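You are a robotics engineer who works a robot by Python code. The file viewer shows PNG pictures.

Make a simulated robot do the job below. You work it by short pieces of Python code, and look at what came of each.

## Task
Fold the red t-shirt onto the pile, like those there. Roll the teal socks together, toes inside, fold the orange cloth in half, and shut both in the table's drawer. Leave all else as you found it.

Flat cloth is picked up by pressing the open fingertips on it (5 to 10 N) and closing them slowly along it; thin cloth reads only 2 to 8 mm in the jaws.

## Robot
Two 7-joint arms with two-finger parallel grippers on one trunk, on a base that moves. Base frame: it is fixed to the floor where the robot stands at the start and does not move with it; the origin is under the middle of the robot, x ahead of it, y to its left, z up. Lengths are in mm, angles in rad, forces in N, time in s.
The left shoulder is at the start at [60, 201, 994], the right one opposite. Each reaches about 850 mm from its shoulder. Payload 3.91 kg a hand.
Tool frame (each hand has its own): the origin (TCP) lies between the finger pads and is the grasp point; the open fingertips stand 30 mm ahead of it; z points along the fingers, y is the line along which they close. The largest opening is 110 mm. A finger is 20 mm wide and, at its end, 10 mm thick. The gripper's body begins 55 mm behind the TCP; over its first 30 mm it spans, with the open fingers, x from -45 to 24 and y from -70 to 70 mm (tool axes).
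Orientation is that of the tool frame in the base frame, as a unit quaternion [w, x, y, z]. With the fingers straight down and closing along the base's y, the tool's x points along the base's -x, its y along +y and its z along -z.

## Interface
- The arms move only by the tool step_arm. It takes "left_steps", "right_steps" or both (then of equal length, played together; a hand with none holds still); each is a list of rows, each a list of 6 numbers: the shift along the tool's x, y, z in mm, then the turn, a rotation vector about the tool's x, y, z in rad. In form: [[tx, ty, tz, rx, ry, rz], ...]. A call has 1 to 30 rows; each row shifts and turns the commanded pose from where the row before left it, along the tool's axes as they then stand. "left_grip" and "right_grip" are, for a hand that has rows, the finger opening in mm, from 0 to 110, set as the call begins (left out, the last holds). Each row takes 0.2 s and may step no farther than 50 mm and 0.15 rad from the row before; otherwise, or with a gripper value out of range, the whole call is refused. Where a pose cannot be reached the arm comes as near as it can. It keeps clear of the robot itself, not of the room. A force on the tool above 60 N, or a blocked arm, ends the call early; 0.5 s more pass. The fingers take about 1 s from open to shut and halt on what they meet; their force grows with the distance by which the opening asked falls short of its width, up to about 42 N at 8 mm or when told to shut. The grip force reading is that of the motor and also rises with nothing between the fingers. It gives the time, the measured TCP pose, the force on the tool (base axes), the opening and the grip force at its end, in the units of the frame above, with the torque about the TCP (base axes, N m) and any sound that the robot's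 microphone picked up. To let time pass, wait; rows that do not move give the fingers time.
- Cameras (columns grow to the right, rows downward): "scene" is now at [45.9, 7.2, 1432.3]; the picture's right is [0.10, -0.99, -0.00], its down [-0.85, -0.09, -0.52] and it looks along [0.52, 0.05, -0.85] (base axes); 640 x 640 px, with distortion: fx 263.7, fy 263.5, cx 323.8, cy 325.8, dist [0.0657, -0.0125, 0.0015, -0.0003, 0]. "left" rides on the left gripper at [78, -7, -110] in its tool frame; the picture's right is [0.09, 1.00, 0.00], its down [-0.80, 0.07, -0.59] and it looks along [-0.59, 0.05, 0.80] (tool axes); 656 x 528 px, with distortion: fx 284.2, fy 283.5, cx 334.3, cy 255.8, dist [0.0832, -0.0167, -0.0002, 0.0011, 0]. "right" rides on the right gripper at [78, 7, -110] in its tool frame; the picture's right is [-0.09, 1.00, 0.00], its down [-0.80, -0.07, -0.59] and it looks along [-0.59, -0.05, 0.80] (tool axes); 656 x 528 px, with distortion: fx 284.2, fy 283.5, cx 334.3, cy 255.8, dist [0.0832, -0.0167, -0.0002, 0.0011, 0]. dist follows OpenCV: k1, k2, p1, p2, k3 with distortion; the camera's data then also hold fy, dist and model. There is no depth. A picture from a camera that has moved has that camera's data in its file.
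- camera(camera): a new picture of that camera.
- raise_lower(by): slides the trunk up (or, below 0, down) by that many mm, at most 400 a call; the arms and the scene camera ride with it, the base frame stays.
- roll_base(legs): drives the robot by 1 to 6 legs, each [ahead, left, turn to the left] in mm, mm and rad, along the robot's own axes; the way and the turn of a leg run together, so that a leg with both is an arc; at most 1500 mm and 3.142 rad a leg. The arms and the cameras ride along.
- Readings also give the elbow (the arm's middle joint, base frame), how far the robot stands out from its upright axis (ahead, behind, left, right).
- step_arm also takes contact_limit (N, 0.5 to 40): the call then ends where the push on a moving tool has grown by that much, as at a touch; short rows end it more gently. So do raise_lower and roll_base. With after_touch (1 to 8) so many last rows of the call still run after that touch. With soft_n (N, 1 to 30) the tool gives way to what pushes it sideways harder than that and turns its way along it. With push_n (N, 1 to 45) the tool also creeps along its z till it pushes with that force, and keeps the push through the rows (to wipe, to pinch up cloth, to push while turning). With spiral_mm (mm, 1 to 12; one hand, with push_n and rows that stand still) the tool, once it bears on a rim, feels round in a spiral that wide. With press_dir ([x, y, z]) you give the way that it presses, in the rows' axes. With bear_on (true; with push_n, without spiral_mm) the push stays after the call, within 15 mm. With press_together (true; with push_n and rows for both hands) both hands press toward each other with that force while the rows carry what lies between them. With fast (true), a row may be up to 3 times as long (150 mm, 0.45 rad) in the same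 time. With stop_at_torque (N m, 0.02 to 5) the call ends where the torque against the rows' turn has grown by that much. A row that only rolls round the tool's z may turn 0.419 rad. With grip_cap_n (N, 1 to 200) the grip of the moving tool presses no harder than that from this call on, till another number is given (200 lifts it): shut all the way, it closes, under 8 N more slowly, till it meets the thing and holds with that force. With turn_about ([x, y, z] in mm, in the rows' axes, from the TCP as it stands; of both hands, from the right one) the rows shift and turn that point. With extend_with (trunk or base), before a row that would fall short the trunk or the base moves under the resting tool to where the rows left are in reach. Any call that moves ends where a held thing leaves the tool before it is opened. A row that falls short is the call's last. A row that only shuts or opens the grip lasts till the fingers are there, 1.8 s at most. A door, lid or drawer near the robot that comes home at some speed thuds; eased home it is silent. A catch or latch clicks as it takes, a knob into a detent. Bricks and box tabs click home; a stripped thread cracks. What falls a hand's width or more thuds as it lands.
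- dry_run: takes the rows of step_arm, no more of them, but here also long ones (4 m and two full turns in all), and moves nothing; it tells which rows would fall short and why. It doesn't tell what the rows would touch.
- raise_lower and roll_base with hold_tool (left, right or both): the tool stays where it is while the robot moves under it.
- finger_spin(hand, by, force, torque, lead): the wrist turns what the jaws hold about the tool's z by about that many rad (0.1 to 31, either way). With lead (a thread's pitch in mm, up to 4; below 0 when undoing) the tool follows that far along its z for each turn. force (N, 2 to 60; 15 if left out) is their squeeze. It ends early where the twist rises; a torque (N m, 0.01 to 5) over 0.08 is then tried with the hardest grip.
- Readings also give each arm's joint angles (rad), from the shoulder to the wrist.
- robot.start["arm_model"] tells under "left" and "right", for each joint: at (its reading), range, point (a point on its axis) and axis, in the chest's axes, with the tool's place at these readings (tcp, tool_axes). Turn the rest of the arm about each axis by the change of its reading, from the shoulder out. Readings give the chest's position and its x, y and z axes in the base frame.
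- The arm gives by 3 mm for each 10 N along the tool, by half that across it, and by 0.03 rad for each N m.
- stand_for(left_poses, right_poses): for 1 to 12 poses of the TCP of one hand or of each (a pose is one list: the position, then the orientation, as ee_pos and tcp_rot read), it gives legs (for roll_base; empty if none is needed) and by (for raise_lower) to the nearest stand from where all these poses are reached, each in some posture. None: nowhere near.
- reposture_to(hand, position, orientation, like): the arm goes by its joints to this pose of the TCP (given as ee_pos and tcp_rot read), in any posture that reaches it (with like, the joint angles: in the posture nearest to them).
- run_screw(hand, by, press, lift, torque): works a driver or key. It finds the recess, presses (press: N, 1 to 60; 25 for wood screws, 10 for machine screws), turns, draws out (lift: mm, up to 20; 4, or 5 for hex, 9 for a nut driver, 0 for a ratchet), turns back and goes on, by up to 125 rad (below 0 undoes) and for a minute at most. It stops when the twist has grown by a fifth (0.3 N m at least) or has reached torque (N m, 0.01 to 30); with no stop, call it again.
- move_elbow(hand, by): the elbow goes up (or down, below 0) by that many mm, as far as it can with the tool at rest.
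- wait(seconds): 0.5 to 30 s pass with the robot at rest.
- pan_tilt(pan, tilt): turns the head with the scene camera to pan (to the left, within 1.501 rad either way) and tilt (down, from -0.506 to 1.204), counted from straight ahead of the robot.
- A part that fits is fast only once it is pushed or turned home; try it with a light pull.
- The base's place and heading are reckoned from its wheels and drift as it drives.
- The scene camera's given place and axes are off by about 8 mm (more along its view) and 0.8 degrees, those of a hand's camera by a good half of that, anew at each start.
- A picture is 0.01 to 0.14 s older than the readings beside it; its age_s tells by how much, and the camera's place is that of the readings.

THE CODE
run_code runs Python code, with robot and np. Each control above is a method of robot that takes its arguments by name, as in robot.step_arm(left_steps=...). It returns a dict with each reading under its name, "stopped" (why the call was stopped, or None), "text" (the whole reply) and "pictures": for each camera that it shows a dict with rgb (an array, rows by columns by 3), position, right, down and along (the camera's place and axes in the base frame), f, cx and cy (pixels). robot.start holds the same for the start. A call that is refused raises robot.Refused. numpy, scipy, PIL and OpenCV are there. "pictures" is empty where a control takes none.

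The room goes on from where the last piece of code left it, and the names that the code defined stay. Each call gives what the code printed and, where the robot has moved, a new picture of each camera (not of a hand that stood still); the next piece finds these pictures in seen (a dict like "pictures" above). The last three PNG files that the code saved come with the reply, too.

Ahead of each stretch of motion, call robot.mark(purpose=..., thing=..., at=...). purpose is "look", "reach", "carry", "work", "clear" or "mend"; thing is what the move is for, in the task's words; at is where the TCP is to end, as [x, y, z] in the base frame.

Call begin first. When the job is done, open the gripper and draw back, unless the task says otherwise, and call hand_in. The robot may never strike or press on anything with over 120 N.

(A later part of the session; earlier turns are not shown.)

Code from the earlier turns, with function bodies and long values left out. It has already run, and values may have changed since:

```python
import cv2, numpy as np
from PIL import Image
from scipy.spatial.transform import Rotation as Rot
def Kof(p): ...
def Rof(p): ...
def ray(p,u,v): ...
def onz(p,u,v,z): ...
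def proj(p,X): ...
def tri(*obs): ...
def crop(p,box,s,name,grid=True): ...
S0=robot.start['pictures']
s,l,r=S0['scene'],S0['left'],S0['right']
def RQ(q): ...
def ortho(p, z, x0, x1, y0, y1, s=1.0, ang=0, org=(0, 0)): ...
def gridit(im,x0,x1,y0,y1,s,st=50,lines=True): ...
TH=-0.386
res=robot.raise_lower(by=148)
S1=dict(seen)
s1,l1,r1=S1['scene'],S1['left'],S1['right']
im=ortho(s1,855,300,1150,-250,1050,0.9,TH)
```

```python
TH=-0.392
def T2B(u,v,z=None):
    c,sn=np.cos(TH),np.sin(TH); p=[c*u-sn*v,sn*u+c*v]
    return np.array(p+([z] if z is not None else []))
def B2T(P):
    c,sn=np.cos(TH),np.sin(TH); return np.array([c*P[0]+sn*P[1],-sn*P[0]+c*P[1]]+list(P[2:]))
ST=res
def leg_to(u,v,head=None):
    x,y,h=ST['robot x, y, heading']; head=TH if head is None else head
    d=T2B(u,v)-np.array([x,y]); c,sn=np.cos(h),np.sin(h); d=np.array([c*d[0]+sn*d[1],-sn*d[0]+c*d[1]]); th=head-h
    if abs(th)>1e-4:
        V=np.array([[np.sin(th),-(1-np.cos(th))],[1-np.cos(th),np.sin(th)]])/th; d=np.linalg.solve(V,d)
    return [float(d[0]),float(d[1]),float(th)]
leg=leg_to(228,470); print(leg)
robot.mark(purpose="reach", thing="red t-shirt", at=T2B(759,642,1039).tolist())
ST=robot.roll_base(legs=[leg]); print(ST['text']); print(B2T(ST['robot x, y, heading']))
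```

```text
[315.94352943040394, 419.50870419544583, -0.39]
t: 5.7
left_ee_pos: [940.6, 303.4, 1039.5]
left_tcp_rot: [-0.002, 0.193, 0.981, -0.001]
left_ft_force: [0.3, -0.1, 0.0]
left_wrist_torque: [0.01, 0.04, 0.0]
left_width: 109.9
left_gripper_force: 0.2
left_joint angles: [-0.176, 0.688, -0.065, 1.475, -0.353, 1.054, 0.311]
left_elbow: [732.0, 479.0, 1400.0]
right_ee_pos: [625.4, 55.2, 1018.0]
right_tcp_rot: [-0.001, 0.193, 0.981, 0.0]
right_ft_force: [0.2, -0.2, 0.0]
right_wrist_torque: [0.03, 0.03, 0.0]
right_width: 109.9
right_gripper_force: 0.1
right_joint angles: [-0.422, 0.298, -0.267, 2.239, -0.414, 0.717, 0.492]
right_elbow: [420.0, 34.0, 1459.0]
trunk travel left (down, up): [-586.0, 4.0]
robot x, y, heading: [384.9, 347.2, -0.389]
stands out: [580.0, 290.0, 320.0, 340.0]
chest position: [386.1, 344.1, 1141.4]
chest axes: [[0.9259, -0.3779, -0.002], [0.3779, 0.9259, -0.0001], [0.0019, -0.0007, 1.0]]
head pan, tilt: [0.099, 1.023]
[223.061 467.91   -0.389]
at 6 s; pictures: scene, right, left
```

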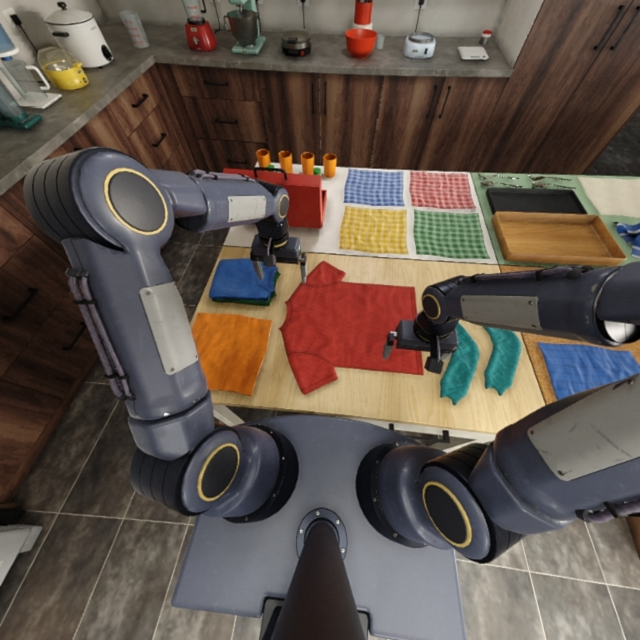

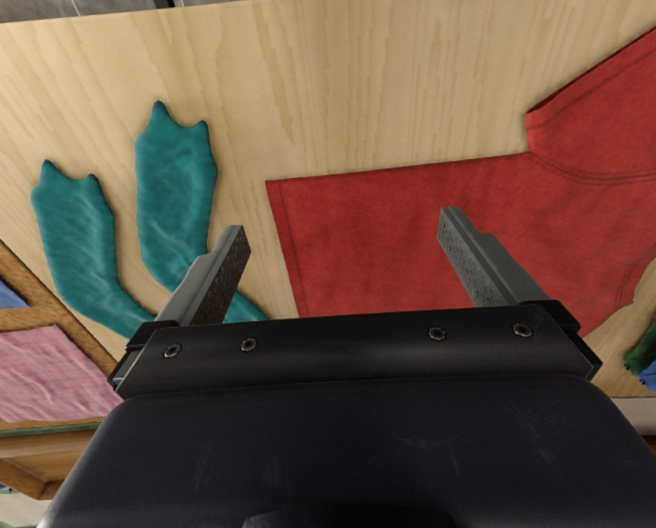

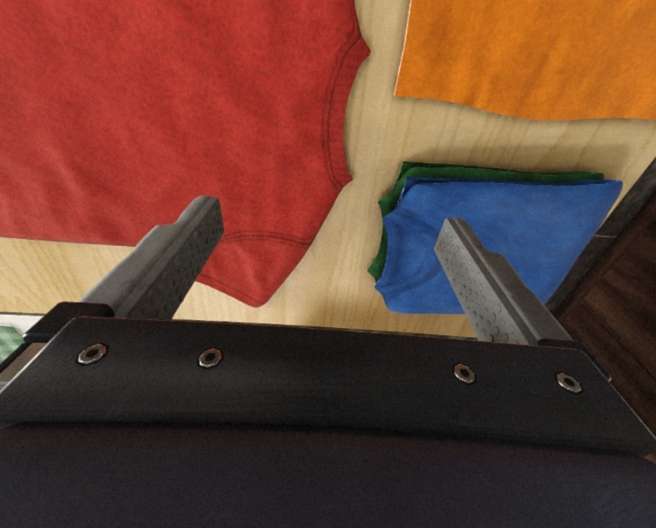

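```python
S2=dict(seen); s2,l2,r2=S2['scene'],S2['left'],S2['right']
ST0=robot.start; ST1=res; ST2=ST
crop(s2,(180,240,360,410),6,'a.png')
crop(l2,(330,0,656,340),3,'b.png')
crop(l2,(170,170,500,290),4,'c.png')
```

```text
at 6 s; pictures: a.png, b.png, c.png
```

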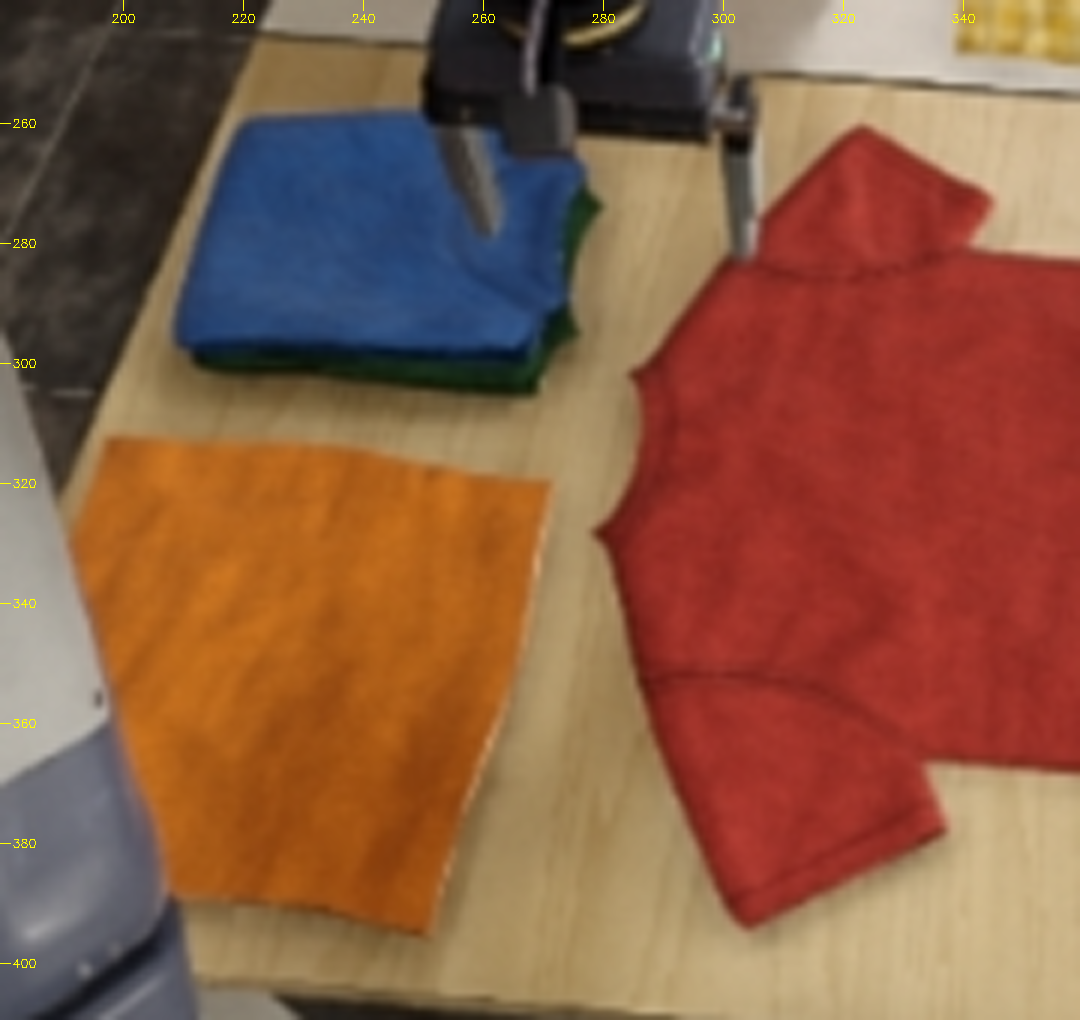

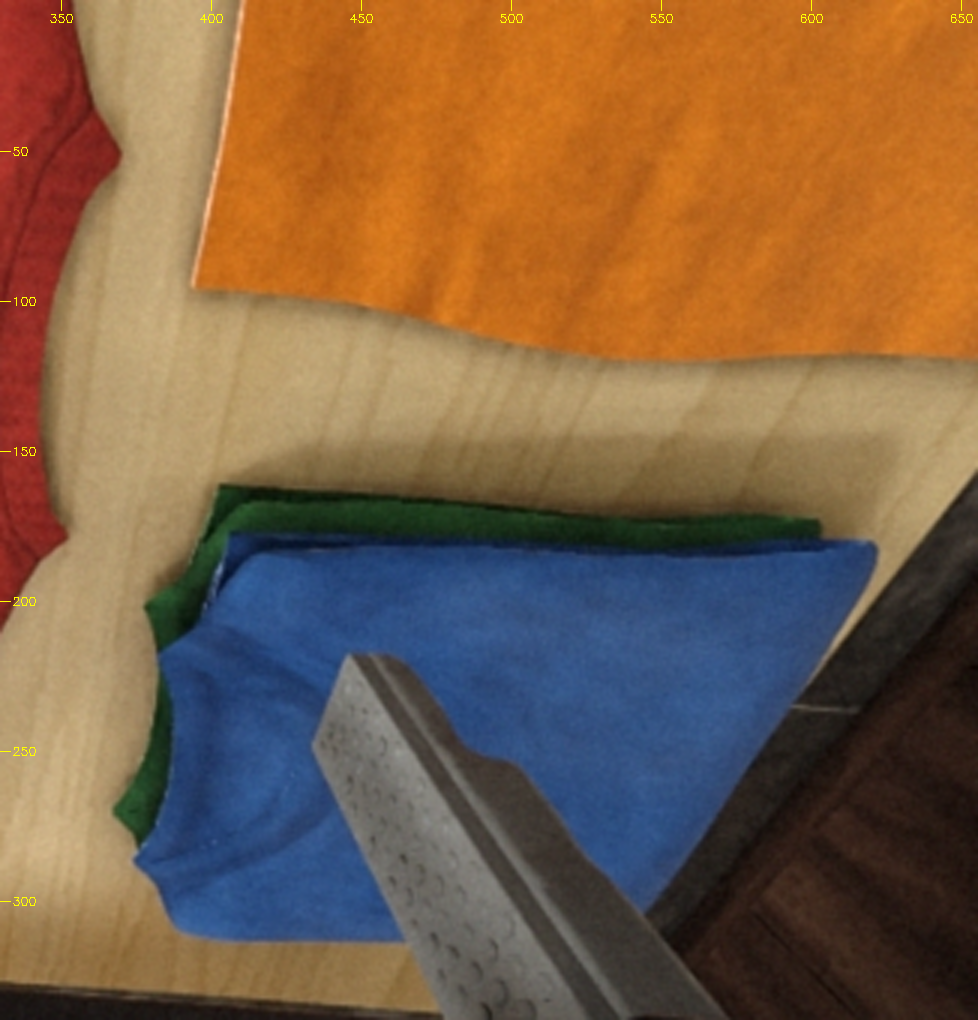

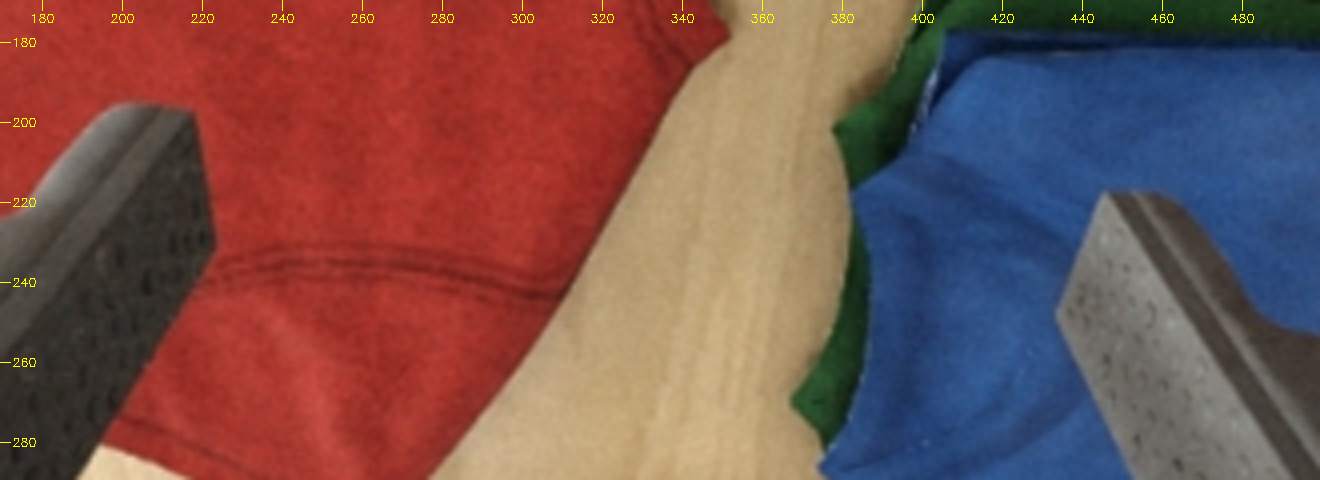

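```python
crop(s2,(360,250,560,450),5,'a.png')
crop(r2,(0,80,330,340),4,'b.png')
crop(r2,(400,0,656,330),4,'c.png')
```

```text
at 6 s; pictures: a.png, b.png, c.png
```

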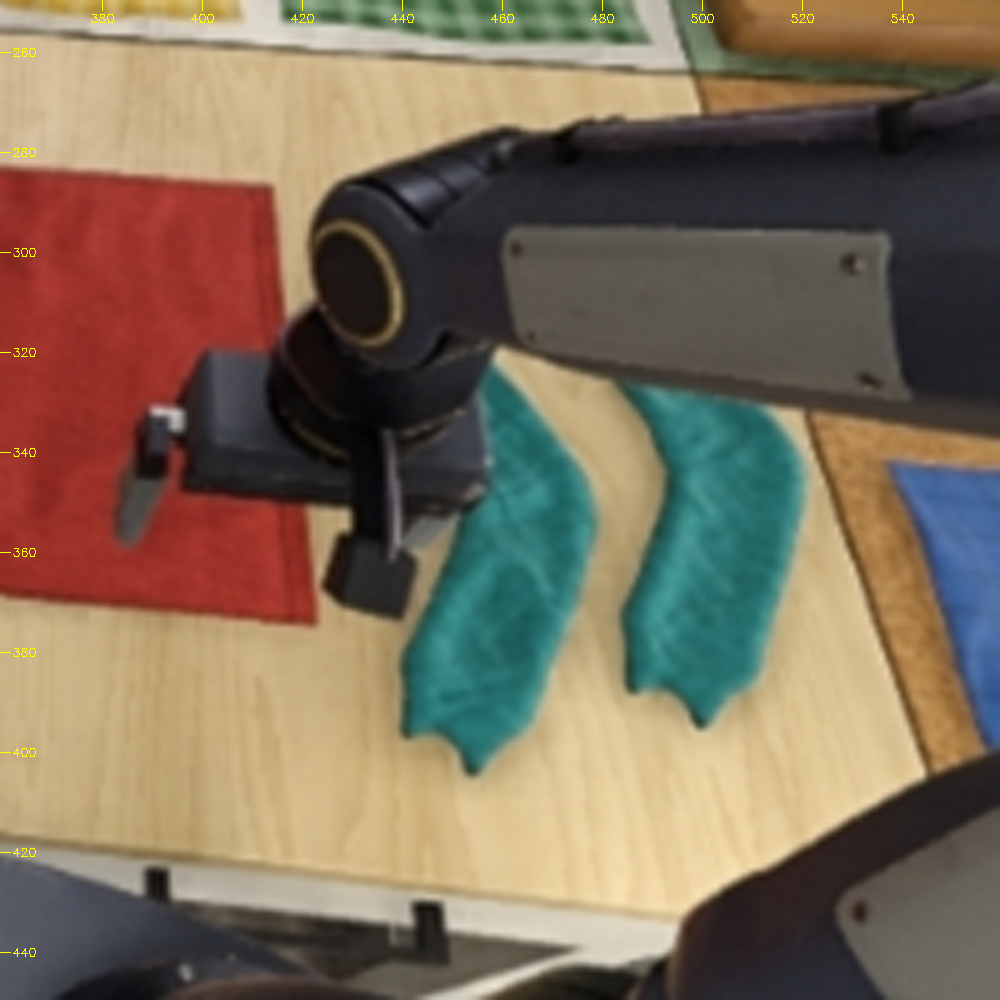

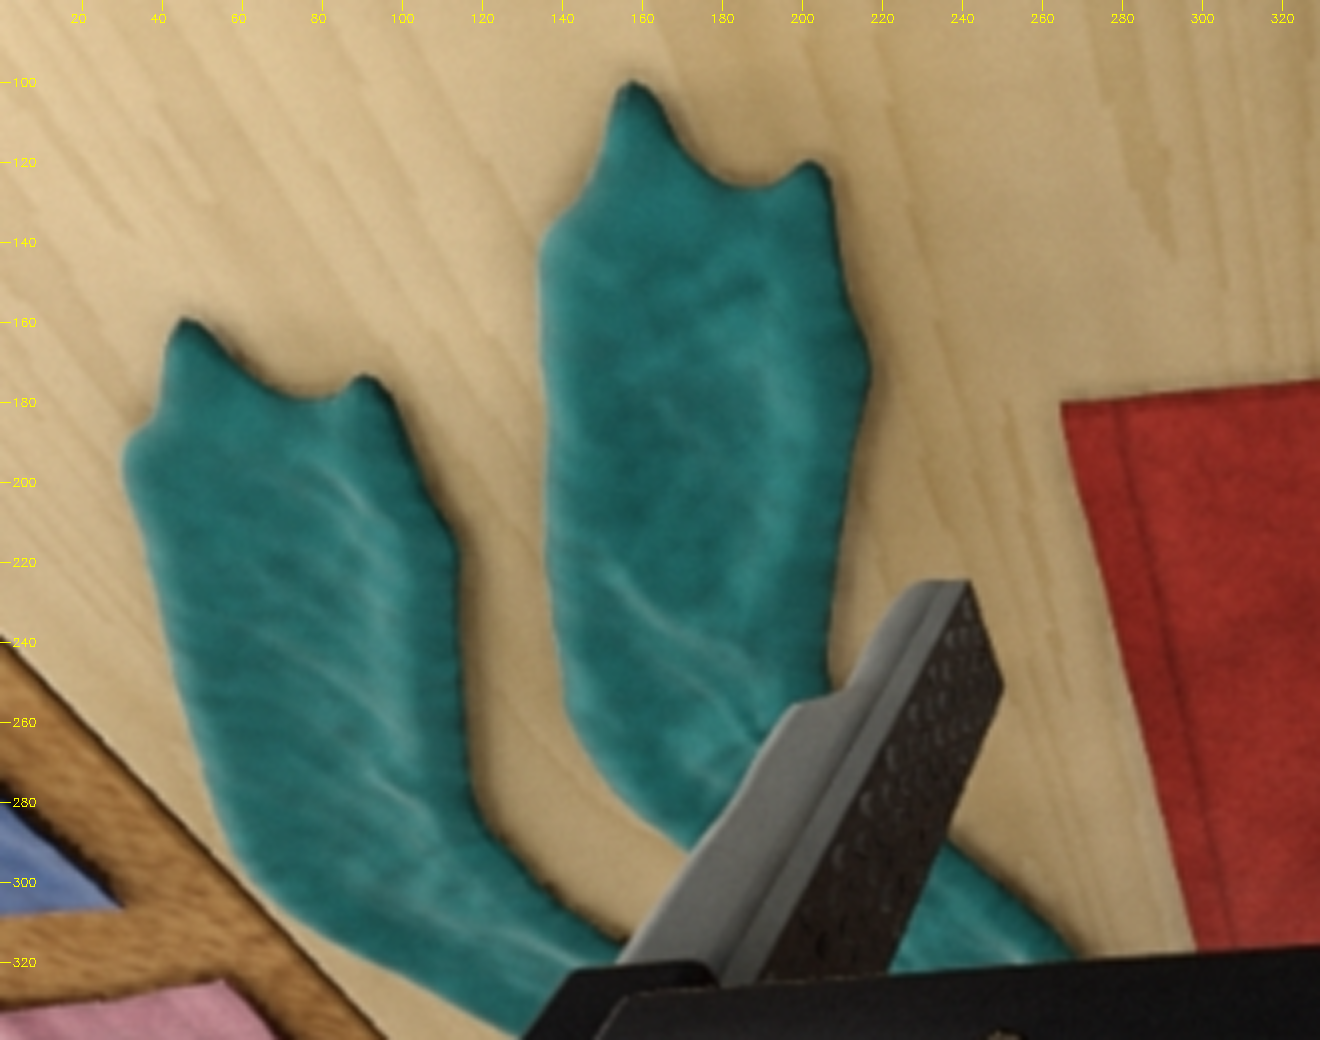

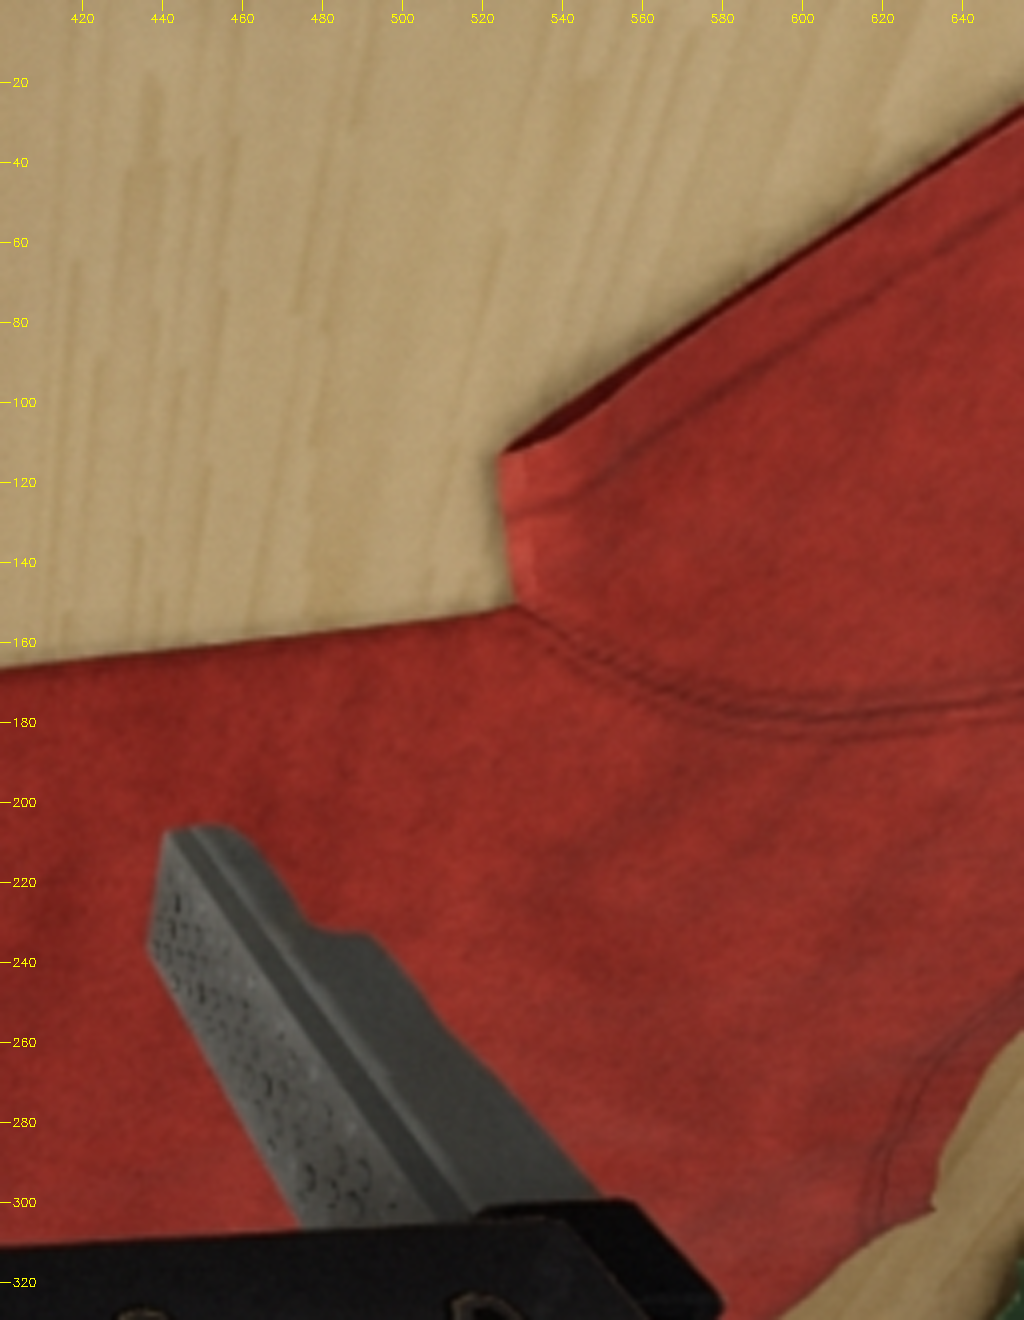

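```python
from scipy.optimize import least_squares
CAL={'scene':np.zeros(6),'left':np.zeros(6),'right':np.zeros(6)}
def fix(p,name,cal=None):
    c=(cal or CAL)[name]; R=Rof(p); q=dict(p)
    q['position']=np.array(p['position'])+R.T@c[:3]
    R2=Rot.from_rotvec(c[3:]).as_matrix()@R
    q['right'],q['down'],q['along']=R2; return q
N={'s':'scene','l':'left','r':'right'}
OBS={
'colN':[(2,'s',279,328.3),(2,'l',370,50.5)],
'colF':[(2,'s',284.6,301.7),(2,'l',352,179),(2,'r',633.3,301.8)],
'orFR':[(2,'s',271.3,319.6),(2,'l',393.7,95.5)],
'slvF':[(2,'s',323.3,260.3),(2,'l',258,306)],
'grNR':[(2,'s',269,305),(2,'l',402.5,161.5)],
'blNR':[(2,'s',267.5,299.5),(2,'l',406,177.5)],
'blNL':[(2,'s',208.3,296.5),(2,'l',622,181)],
'grcF':[(2,'s',279.5,273.7),(2,'l',367.3,270.3)],
'grcN':[(2,'s',275.7,295),(2,'l',378,201.5)],
'blcN':[(2,'s',273.5,290.3),(2,'l',382.5,216.5)],
'hemN':[(2,'s',422.8,374.3),(2,'r',264.7,180),(0,'s',352.7,265.3),(0,'l',28,293),(1,'s',348,295),(1,'l',147,200)],
'slvNi':[(2,'s',337,377.5),(2,'r',524.5,112.5),(1,'l',357,259.5)],
'pitN':[(2,'s',333,366),(2,'r',528.5,150.7),(1,'l',355,281)],
'A1':[(2,'s',454,404.5),(2,'r',157.5,100),(0,'s',365.8,292.8),(1,'l',57,85)],
'A2':[(2,'s',441,397),(2,'r',202.5,119.5),(0,'s',357.2,284.3),(1,'l',106,127)],
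'B1':[(2,'s',500,395),(2,'r',46,159)],
'B2':[(2,'s',486,388),(2,'r',91,173.5)],
}
SS=[S0,S1,S2]
def tooltip(st,h,v): return np.array(st[h+'_ee_pos'])+RQ(st[h+'_tcp_rot'])@np.array(v,float)
KN=[('l',tooltip(ST2,'left',[10,-55,30]),218,197.3),('l',tooltip(ST2,'left',[-10,-55,30]),223.3,230.3),('l',tooltip(ST2,'left',[10,55,30]),445.5,217.5),('l',tooltip(ST2,'left',[-10,55,30]),433.5,248),
('r',tooltip(ST2,'right',[10,-55,30]),241.7,224.5),('r',tooltip(ST2,'right',[-10,-55,30]),250.3,251),('r',tooltip(ST2,'right',[10,55,30]),440.7,207.5),('r',tooltip(ST2,'right',[-10,55,30]),436.3,236.5),
('s',tooltip(ST2,'left',[8,60,30]),261,278.5),('s',tooltip(ST2,'left',[8,-60,30]),303.5,282.5),('s',tooltip(ST2,'right',[8,60,30]),385,358.5)]
names=list(OBS)
X0=np.array([tri(*[(SS[i][N[c]],u,v) for i,c,u,v in OBS[n] if i==2])[0] for n in names])
def resid(x):
    cal={'scene':x[:6],'left':x[6:12],'right':x[12:18]}; dr=x[18:21]; X=x[21:].reshape(-1,3); out=[]
    P={(i,c):fix(SS[i][N[c]],N[c],cal) for i in range(3) for c in 'slr'}
    for n,Xn in zip(names,X):
        for i,c,u,v in OBS[n]:
            Y=Xn if i==2 else Rot.from_rotvec([0,0,dr[2]]).apply(Xn-[600,200,0])+[600+dr[0],200+dr[1],0]
            out+=list((proj(P[i,c],Y)[0]-[u,v])/(0.6 if c=='s' else 1.0))
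    for c,Xk,u,v in KN: out+=list((proj(P[2,c],Xk)[0]-[u,v])/1.0)
    out+=list(x[:3]/8)+list(x[3:6]/.014)+list(x[6:9]/6)+list(x[9:12]/.009)+list(x[12:15]/6)+list(x[15:18]/.009)+list(dr/[15,15,.03])
    return np.array(out)
sol=least_squares(resid,np.r_[np.zeros(21),X0.ravel()],x_scale='jac',loss='soft_l1')
x=sol.x; CAL={'scene':x[:6],'left':x[6:12],'right':x[12:18]}; print(CAL,x[18:21]); print(np.round(sol.fun,1))
for n,Xn in zip(names,x[21:].reshape(-1,3)): print(n,B2T(Xn).round(1))
```

```text
{'scene': array([-1.63 , -1.523,  1.049,  0.008, -0.005,  0.005]), 'left': array([-0.273, -4.296, 14.13 , -0.001, -0.007,  0.015]), 'right': array([-2.347, -6.353, -5.508, -0.003,  0.005, -0.003])} [4.062 0.779 0.003]
[-1.1  0.1 -0.3  0.  -0.8 -0.3 -0.3 -0.1 -0.  -0.1  0.8  0.   0.3  0.  -0.  -0.1 -0.  -0.1 -0.5 -0.  -0.2 -0.   0.1  0.   0.   0.   0.2  0.3  0.1  0.2  0.2
 -0.2  0.1 -0.1  0.2 -0.   0.1 -0.   1.1 -0.1  0.4 -0.   0.1  0.3  0.2  0.  -0.1  0.3  0.1  0.6  0.6  0.9 -0.  -0.3  0.4  0.2 -0.1  0.2  0.6 -0.  -0.2  0.1
  0.3  0.1 -0.8 -0.3  0.6  0.  -1.5  0.1 -0.2  0.2  0.9  0.5 -1.  -0.5  0.7 -0.1 -0.1  0.2 -1.1 -0.3 -0.   0.1 -0.   0.1  0.1 -0.2  0.  -0.1 -0.1 -2.3  0.4
  1.   0.2 -1.  -0.6  1.5 -0.2 -1.3  0.8  0.9 -0.1 -1.  -0.3  1.2 -0.5 -0.4 -0.5 -0.8  0.3 -0.7 -0.2 -0.2  0.1  0.6 -0.4  0.4 -0.  -0.7  2.4 -0.1 -0.7  1.6
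 -0.4 -1.1 -0.9 -0.4  0.6 -0.3  0.3  0.1  0.1]
colN [684.7 661.8 839.6]
colF [793.1 663.  838.5]
orFR [713.1 688.7 843.2]
slvF [1011.3  550.4  828.8]
grNR [767.3 709.9 846.7]
blNR [776.6 712.6 864.7]
blNL [760.6 903.8 872. ]
grcF [914.1 701.5 841.1]
grcN [813.5 695.2 844. ]
blcN [827.2 702.5 852. ]
hemN [577.2 211.5 840.5]
slvNi [540.4 458.8 837. ]
pitN [575.8 474.7 834.8]
A1 [500.1 135.1 840.5]
A2 [517.5 169.3 839.6]
B1 [543.    6.8 837.8]
B2 [559.2  39.7 837.8]
at 6 s; pictures: none, as the robot has not moved
```

```python
ZT=836
def top(pic,name,box=(400,1100,-150,1000),sc=1.0,z=None,fn='a.png',st=50):
    im=ortho(fix(pic,name),ZT+2 if z is None else z,*box,sc,TH)
    Image.fromarray(gridit(im,*box,sc,st)).save(fn)
def PT(pic,name,u,v,z=None): return B2T(onz(fix(pic,name),u,v,ZT+2 if z is None else z)).round(1)
top(s2,'scene',sc=1.15)
top(l2,'left',(600,1100,350,1000),1.8,fn='b.png')
for n,uv in dict(hemF=(414,286.5),hemN=(422.8,374.3),slvF=(323.3,260.3),slvFi=(345,273),pitF=(341,281),slvN=(304,394),slvNi=(337,377.5),pitN=(333,366),colN=(279,328.3),colF=(284.6,301.7)).items(): print(n,PT(s2,'scene',*uv))
for n,uv in dict(bNL=(208.3,296.5),bFL=(220,260),bNR=(267.5,298),bFR=(275,264)).items(): print(n,PT(s2,'scene',*uv,866))
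for n,uv in dict(bNL=(622,181),bFR=(390,311),bNR=(410,184)).items(): print(n,PT(l2,'left',*uv,866))
```

```text
hemF [909.6 213.4 838. ]
hemN [578.7 210.7 838. ]
slvF [1001.7  549.4  838. ]
slvFi [947.  462.5 838. ]
pitF [907.1 474.4 838. ]
slvN [482.2 548.4 838. ]
slvNi [540.4 459.6 838. ]
pitN [574.7 474.3 838. ]
colN [685.9 660.1 838. ]
colF [792.8 661.4 838. ]
bNL [765.5 908.  866. ]
bFL [930.6 919.5 866. ]
bNR [781.7 713.6 866. ]
bFR [935.6 719.  866. ]
bNL [762.3 909.8 866. ]
bFR [961.6 738.4 866. ]
bNR [782.1 717.8 866. ]
at 6 s; pictures: a.png, b.png
```

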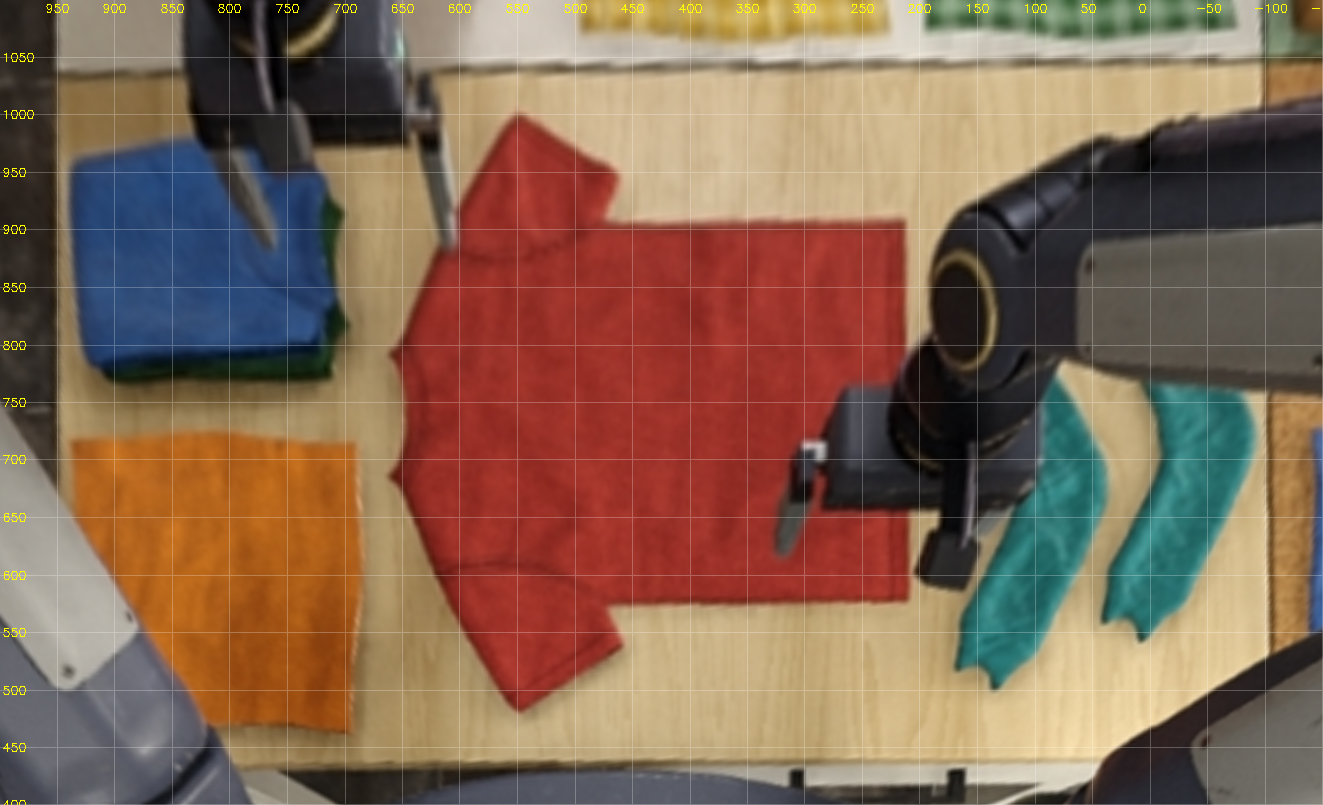

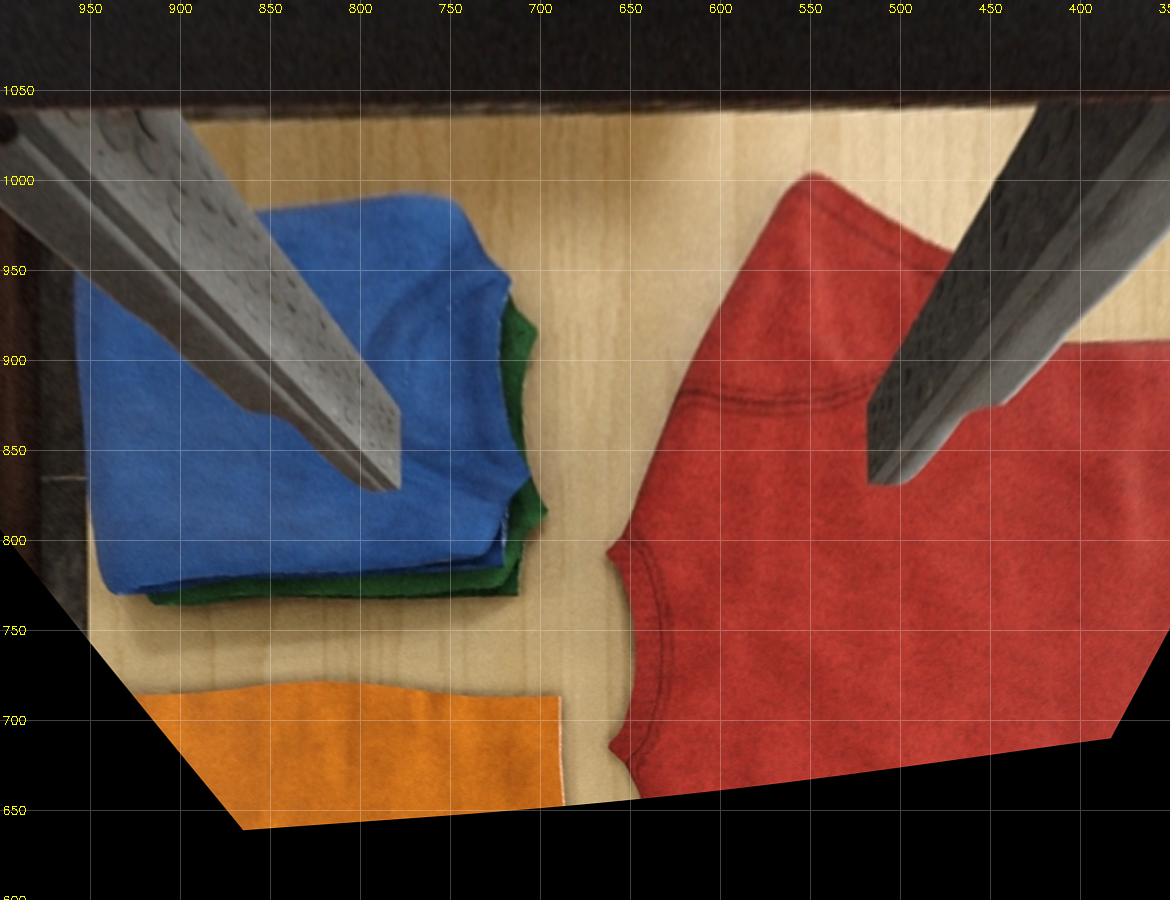

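```python
from scipy.spatial.transform import Slerp
from scipy.interpolate import PchipInterpolator
def Rz(a): return Rot.from_euler('z',a,degrees=True).as_matrix()
def Ry(a): return Rot.from_euler('y',a,degrees=True).as_matrix()
def Rx(a): return Rot.from_euler('x',a,degrees=True).as_matrix()
R0=np.diag([-1.,1,-1])
def ORI(yaw=0,lean=0,tu=0,tv=0):
    # table frame. yaw: about vertical; lean: about closing axis (tips away from camera side); tu: tips toward +u; tv: tips toward +v
    return Rx(tv)@Ry(-tu)@Rz(yaw)@Ry(-lean)@R0
def RT(): return Rz(np.degrees(TH))
def cur(h,st=None):
    st=st or ST; R=RT().T@RQ(st[h+'_tcp_rot']); return B2T(st[h+'_ee_pos'])+30*R[:,2],R
def tcpB(F,R): return T2B(*(np.array(F,float)-30*R[:,2])).round(1).tolist()
def dense(h,wps,start=None):
    F0,R0_=start or cur(h); Fs=np.array([F0]+[w[0] for w in wps],float); Rs=[R0_]+[w[1] for w in wps]
    k=np.arange(len(Fs)); t=np.linspace(0,k[-1],60*len(wps)+1)
    F=PchipInterpolator(k,Fs)(t) if len(Fs)>2 else Fs[0]+np.outer(t,Fs[1]-Fs[0])
    R=Slerp(k,Rot.from_matrix(Rs))(t); return F-30*R.as_matrix()[:,:,2],R
def plan(W,mm=35,rad=0.12,n=None,ease=True,start=None):
    D={h:dense(h,w,(start or {}).get(h)) for h,w in W.items()}
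    c=np.max([np.maximum(np.linalg.norm(np.diff(P,axis=0),axis=1)/mm,(R[:-1].inv()*R[1:]).magnitude()/rad) for P,R in D.values()],0)
    c=np.r_[0,np.cumsum(c+1e-9)]
    if n is None: n=max(1,int(np.ceil(c[-1]+(1 if ease and c[-1]>1.5 else 0))))
    w=np.ones(n)
    if ease and n>2: w[0]=w[-1]=.5
    idx=np.interp(np.r_[0,np.cumsum(w)]/w.sum()*c[-1],c,np.arange(len(c))); out={}
    for h,(P,R) in D.items():
        k=np.arange(len(P)); Pi=np.stack([np.interp(idx,k,P[:,j]) for j in range(3)],1); Ri=Slerp(k,R)(np.clip(idx,0,k[-1]))
        out[h+'_steps']=[list(map(float,np.r_[Ri[i].inv().apply(Pi[i+1]-Pi[i]),(Ri[i].inv()*Ri[i+1]).as_rotvec()])) for i in range(n)]
    return out
def show(st=None):
    st=st or ST
    for h in('left','right'):
        F,R=cur(h,st); print(h,'tip',F.round(1),'z',R[:,2].round(2),'y',R[:,1].round(2),'w',st[h+'_width'],'gf',st[h+'_gripper_force'],'F',B2T(st[h+'_ft_force']).round(1),'q',np.round(st[h+'_joint angles'],2))
    print('t',st['t'],'stopped',st['stopped'],'base',B2T(st['robot x, y, heading']).round(3),'trunk',st['trunk travel left (down, up)'])
    ex=[x for x in st['text'].split('\n') if not any(x.startswith(k) for k in('t:','left_','right_','trunk travel','robot x','stands out','chest ','head pan'))]
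    if ex: print(ex)
def go(W,mm=35,rad=0.12,n=None,ease=True,quiet=False,**kw):
    global ST
    pl=plan(W,mm,rad,n,ease); N_=len(next(iter(pl.values())))
    for i in range(0,N_,30):
        ST=robot.step_arm(**{k:v[i:i+30] for k,v in pl.items()},**kw)
        if ST['stopped']: break
    if not quiet: show()
    return ST
def dry(W,mm=45,rad=.14,start=None):
    pl=plan(W,mm,rad,start=start); N_=len(next(iter(pl.values())))
    if N_>30: pl=plan(W,mm,rad,n=30,start=start)
    print(N_,robot.dry_run(**pl)['text'])
def mark(purpose,thing,F,R=R0): robot.mark(purpose=purpose,thing=thing,at=tcpB(F,R))
show()
RL=ORI(-24,22); RR=ORI(90)
dry({'left':[((974,540,ZT+40),RL),((974,540,ZT),RL)],'right':[((878,230,ZT+40),RR),((878,230,ZT),RR)]})
```

```text
left tip [ 753.2  639.6 1009.5] z [-0. -0. -1.] y [-0.  1. -0.] w 109.9 gf 0.2 F [0.3 0.  0. ] q [-0.18  0.69 -0.06  1.48 -0.35  1.05  0.31]
right tip [556.8 289.9 988. ] z [-0. -0. -1.] y [-0.  1. -0.] w 109.9 gf 0.1 F [ 0.3 -0.1  0. ] q [-0.42  0.3  -0.27  2.24 -0.41  0.72  0.49]
t 5.7 stopped None base [223.061 467.91   -0.389] trunk [-586.0, 4.0]
14 every row is in reach
at 6 s; pictures: scene
```

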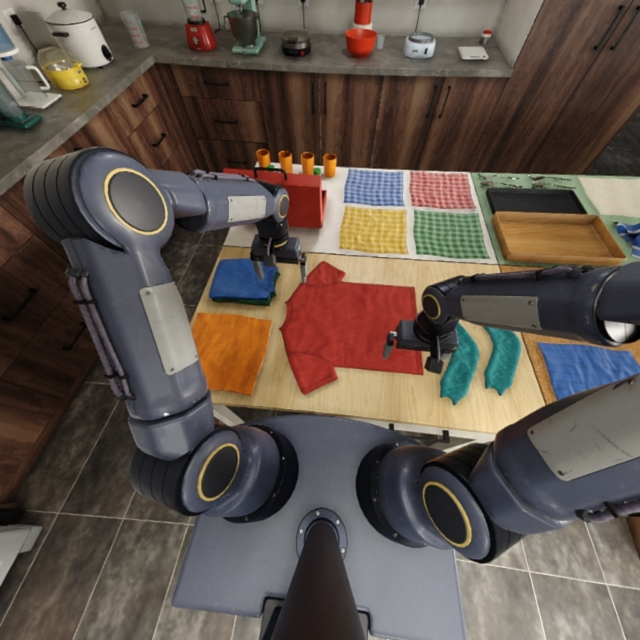

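```python
mark("reach","red t-shirt",(974,540,ZT+30),RL)
go({'left':[((930,560,ZT+95),ORI(-18,17)),((974,540,ZT+30),RL)],'right':[((810,240,ZT+95),ORI(70)),((878,230,ZT+30),RR)]},mm=45,rad=.14,left_grip=40,right_grip=40)
```

```text
left tip [973.3 539.9 867.4] z [ 0.34 -0.15 -0.93] y [0.41 0.91 0.  ] w 40.3 gf 0.0 F [0.1 0.2 0.3] q [-0.09  1.4   0.08  0.64 -0.41  0.8  -0.15]
right tip [877.3 230.4 867.1] z [ 0.  0. -1.] y [-1.  0. -0.] w 40.0 gf 0.1 F [ 0.  -0.1 -0.4] q [ 0.13  1.2   0.13  0.85 -0.53  1.11 -1.41]
t 9.4 stopped None base [223.023 468.002  -0.389] trunk [-586.0, 4.0]
["left joints allow a turn about the tool's z of: [2.967, -3.491]", "right joints allow a turn about the tool's z of: [4.887, -1.745]"]
at 9 s; pictures: scene, right, left
```

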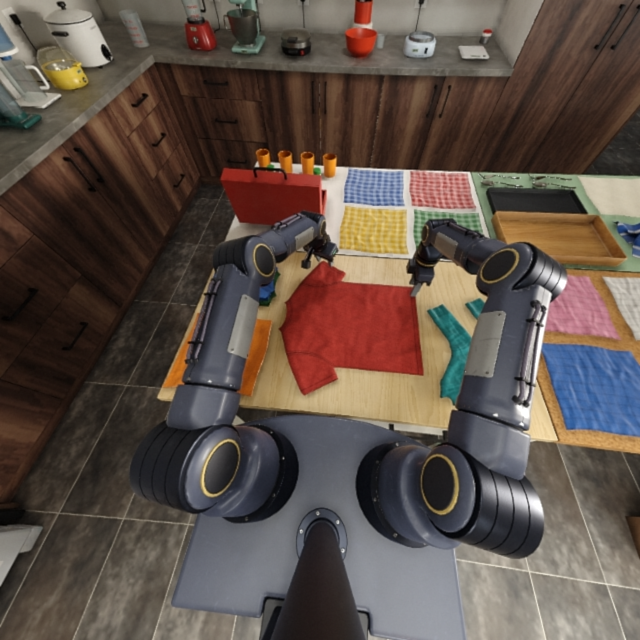

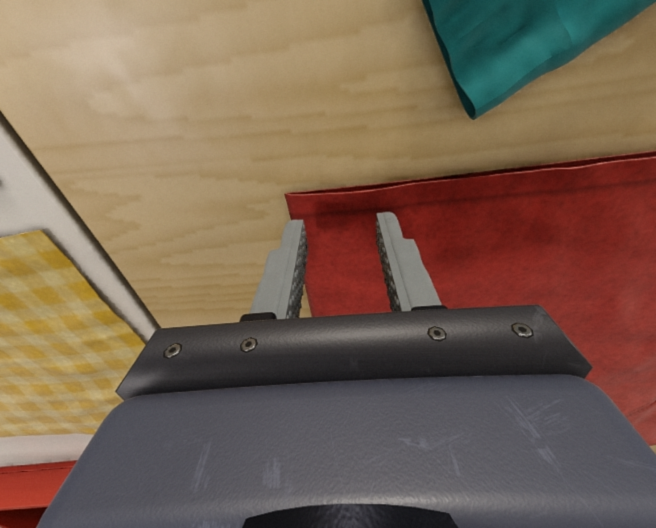

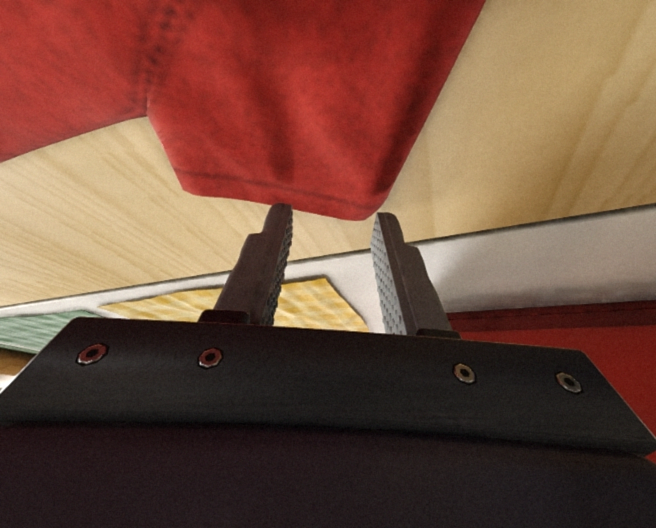

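```python
S3=dict(seen)
def land(h,F,R,w,pic=None,fn='a.png',box=(150,60,520,330),sc=3):
    p=fix(pic or seen[h],h); im=cv2.resize(p['rgb'],None,fx=sc,fy=sc,interpolation=cv2.INTER_CUBIC)
    for sg in(-1,1):
        pts=[T2B(*(np.array(F,float)+R@np.array([x,sg*(w/2+y),0]))) for x,y in((10,0),(-10,0),(-10,10),(10,10))]
        cv2.polylines(im,[((proj(p,pts)+.5)*sc).astype(np.int32)],True,(0,255,0),1)
    Image.fromarray(im[box[1]*sc:box[3]*sc,box[0]*sc:box[2]*sc]).save(fn)
land('left',(974,540,ZT+6),RL,40); land('right',(878,230,ZT+3),RR,40,fn='b.png')
X,e=tri((fix(S3['right'],'right'),285,193),(fix(S3['scene'],'scene'),414,286.5)); print(B2T(X),e)
X,e=tri((fix(S3['left'],'left'),184,190),(fix(S3['scene'],'scene'),345,273)); print(B2T(X),e)
X,e=tri((fix(S3['left'],'left'),368,220),(fix(l2,'left'),258,306),(fix(s2,'scene'),323.3,260.3)); print(B2T(X),e)
```

```text
[910.571 214.249 838.6  ] [1.2, 1.2]
[946.121 461.962 843.768] [3.1, 3.1]
[1006.479  550.855  835.875] [3.7, 2.1, 2.2]
at 9 s; pictures: a.png, b.png
```

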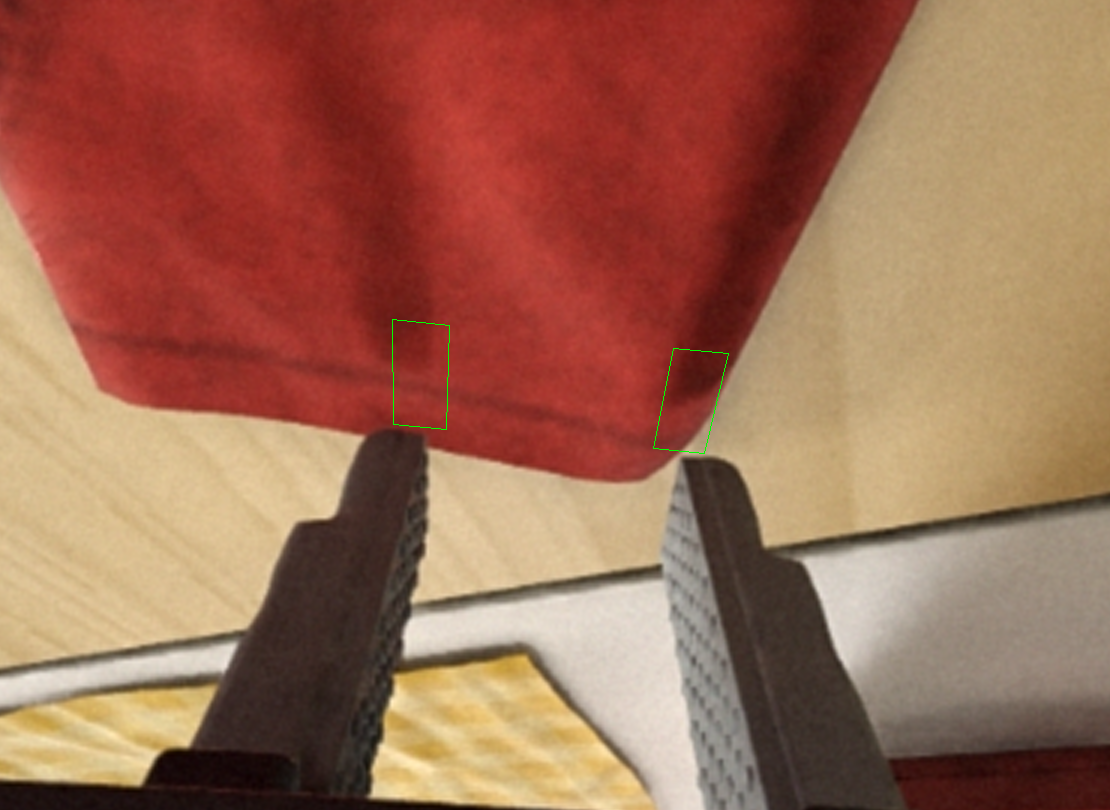

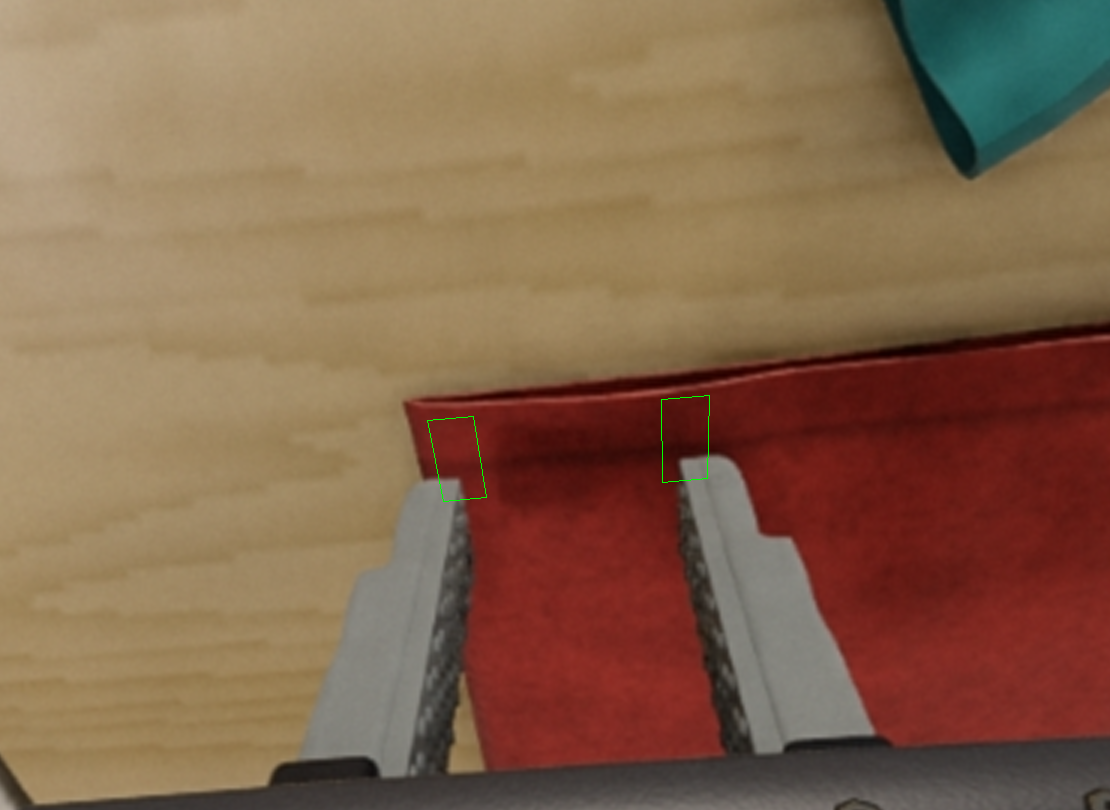

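```python
mark("reach","red t-shirt",(972,541,ZT+4),RL)
go({'left':[((971,541,ZT+10),RL)],'right':[((879,233,ZT+6),RR)]},n=3,contact_limit=4)
Z=[[0.]*6]
ST=robot.step_arm(left_steps=Z*4,right_steps=Z*4,push_n=7); show()
```

```text
left tip [970.9 541.1 846.7] z [ 0.35 -0.16 -0.92] y [ 0.41  0.91 -0.  ] w 40.3 gf 0.0 F [0.  0.  0.3] q [-0.08  1.42  0.08  0.66 -0.41  0.75 -0.16]
right tip [879.  233.1 843.1] z [-0.  0. -1.] y [-1.  0.  0.] w 40.0 gf 0.0 F [-0.1  0.1  1.3] q [ 0.14  1.26  0.13  0.82 -0.53  1.09 -1.41]
t 11.3 stopped stopped in row 3 (right hand): the force on the tool changed by as much as was asked; the commanded pose now lies on the row's line, as far along as the tool got base [223.023 468.002  -0.389] trunk [-586.0, 4.0]
["left joints allow a turn about the tool's z of: [2.967, -3.491]", "right joints allow a turn about the tool's z of: [4.887, -1.745]", "stopped in row 3 (right hand): the force on the tool changed by as much as was asked; the commanded pose now lies on the row's line, as far along as the tool got"]
left tip [972.5 540.4 845.6] z [ 0.35 -0.16 -0.92] y [ 0.41  0.91 -0.  ] w 40.3 gf 0.0 F [-1.2  0.7  5.7] q [-0.07  1.44  0.08  0.64 -0.41  0.75 -0.16]
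right tip [879.2 233.2 842.3] z [-0.  0. -1.] y [-1. -0.  0.] w 40.0 gf 0.1 F [-1.5  0.2  8.4] q [ 0.14  1.26  0.13  0.81 -0.53  1.09 -1.42]
t 12.3 stopped None base [223.023 468.002  -0.389] trunk [-586.0, 4.0]
["left joints allow a turn about the tool's z of: [2.967, -3.491]", "right joints allow a turn about the tool's z of: [4.887, -1.745]"]
at 12 s; pictures: scene, right, left
```

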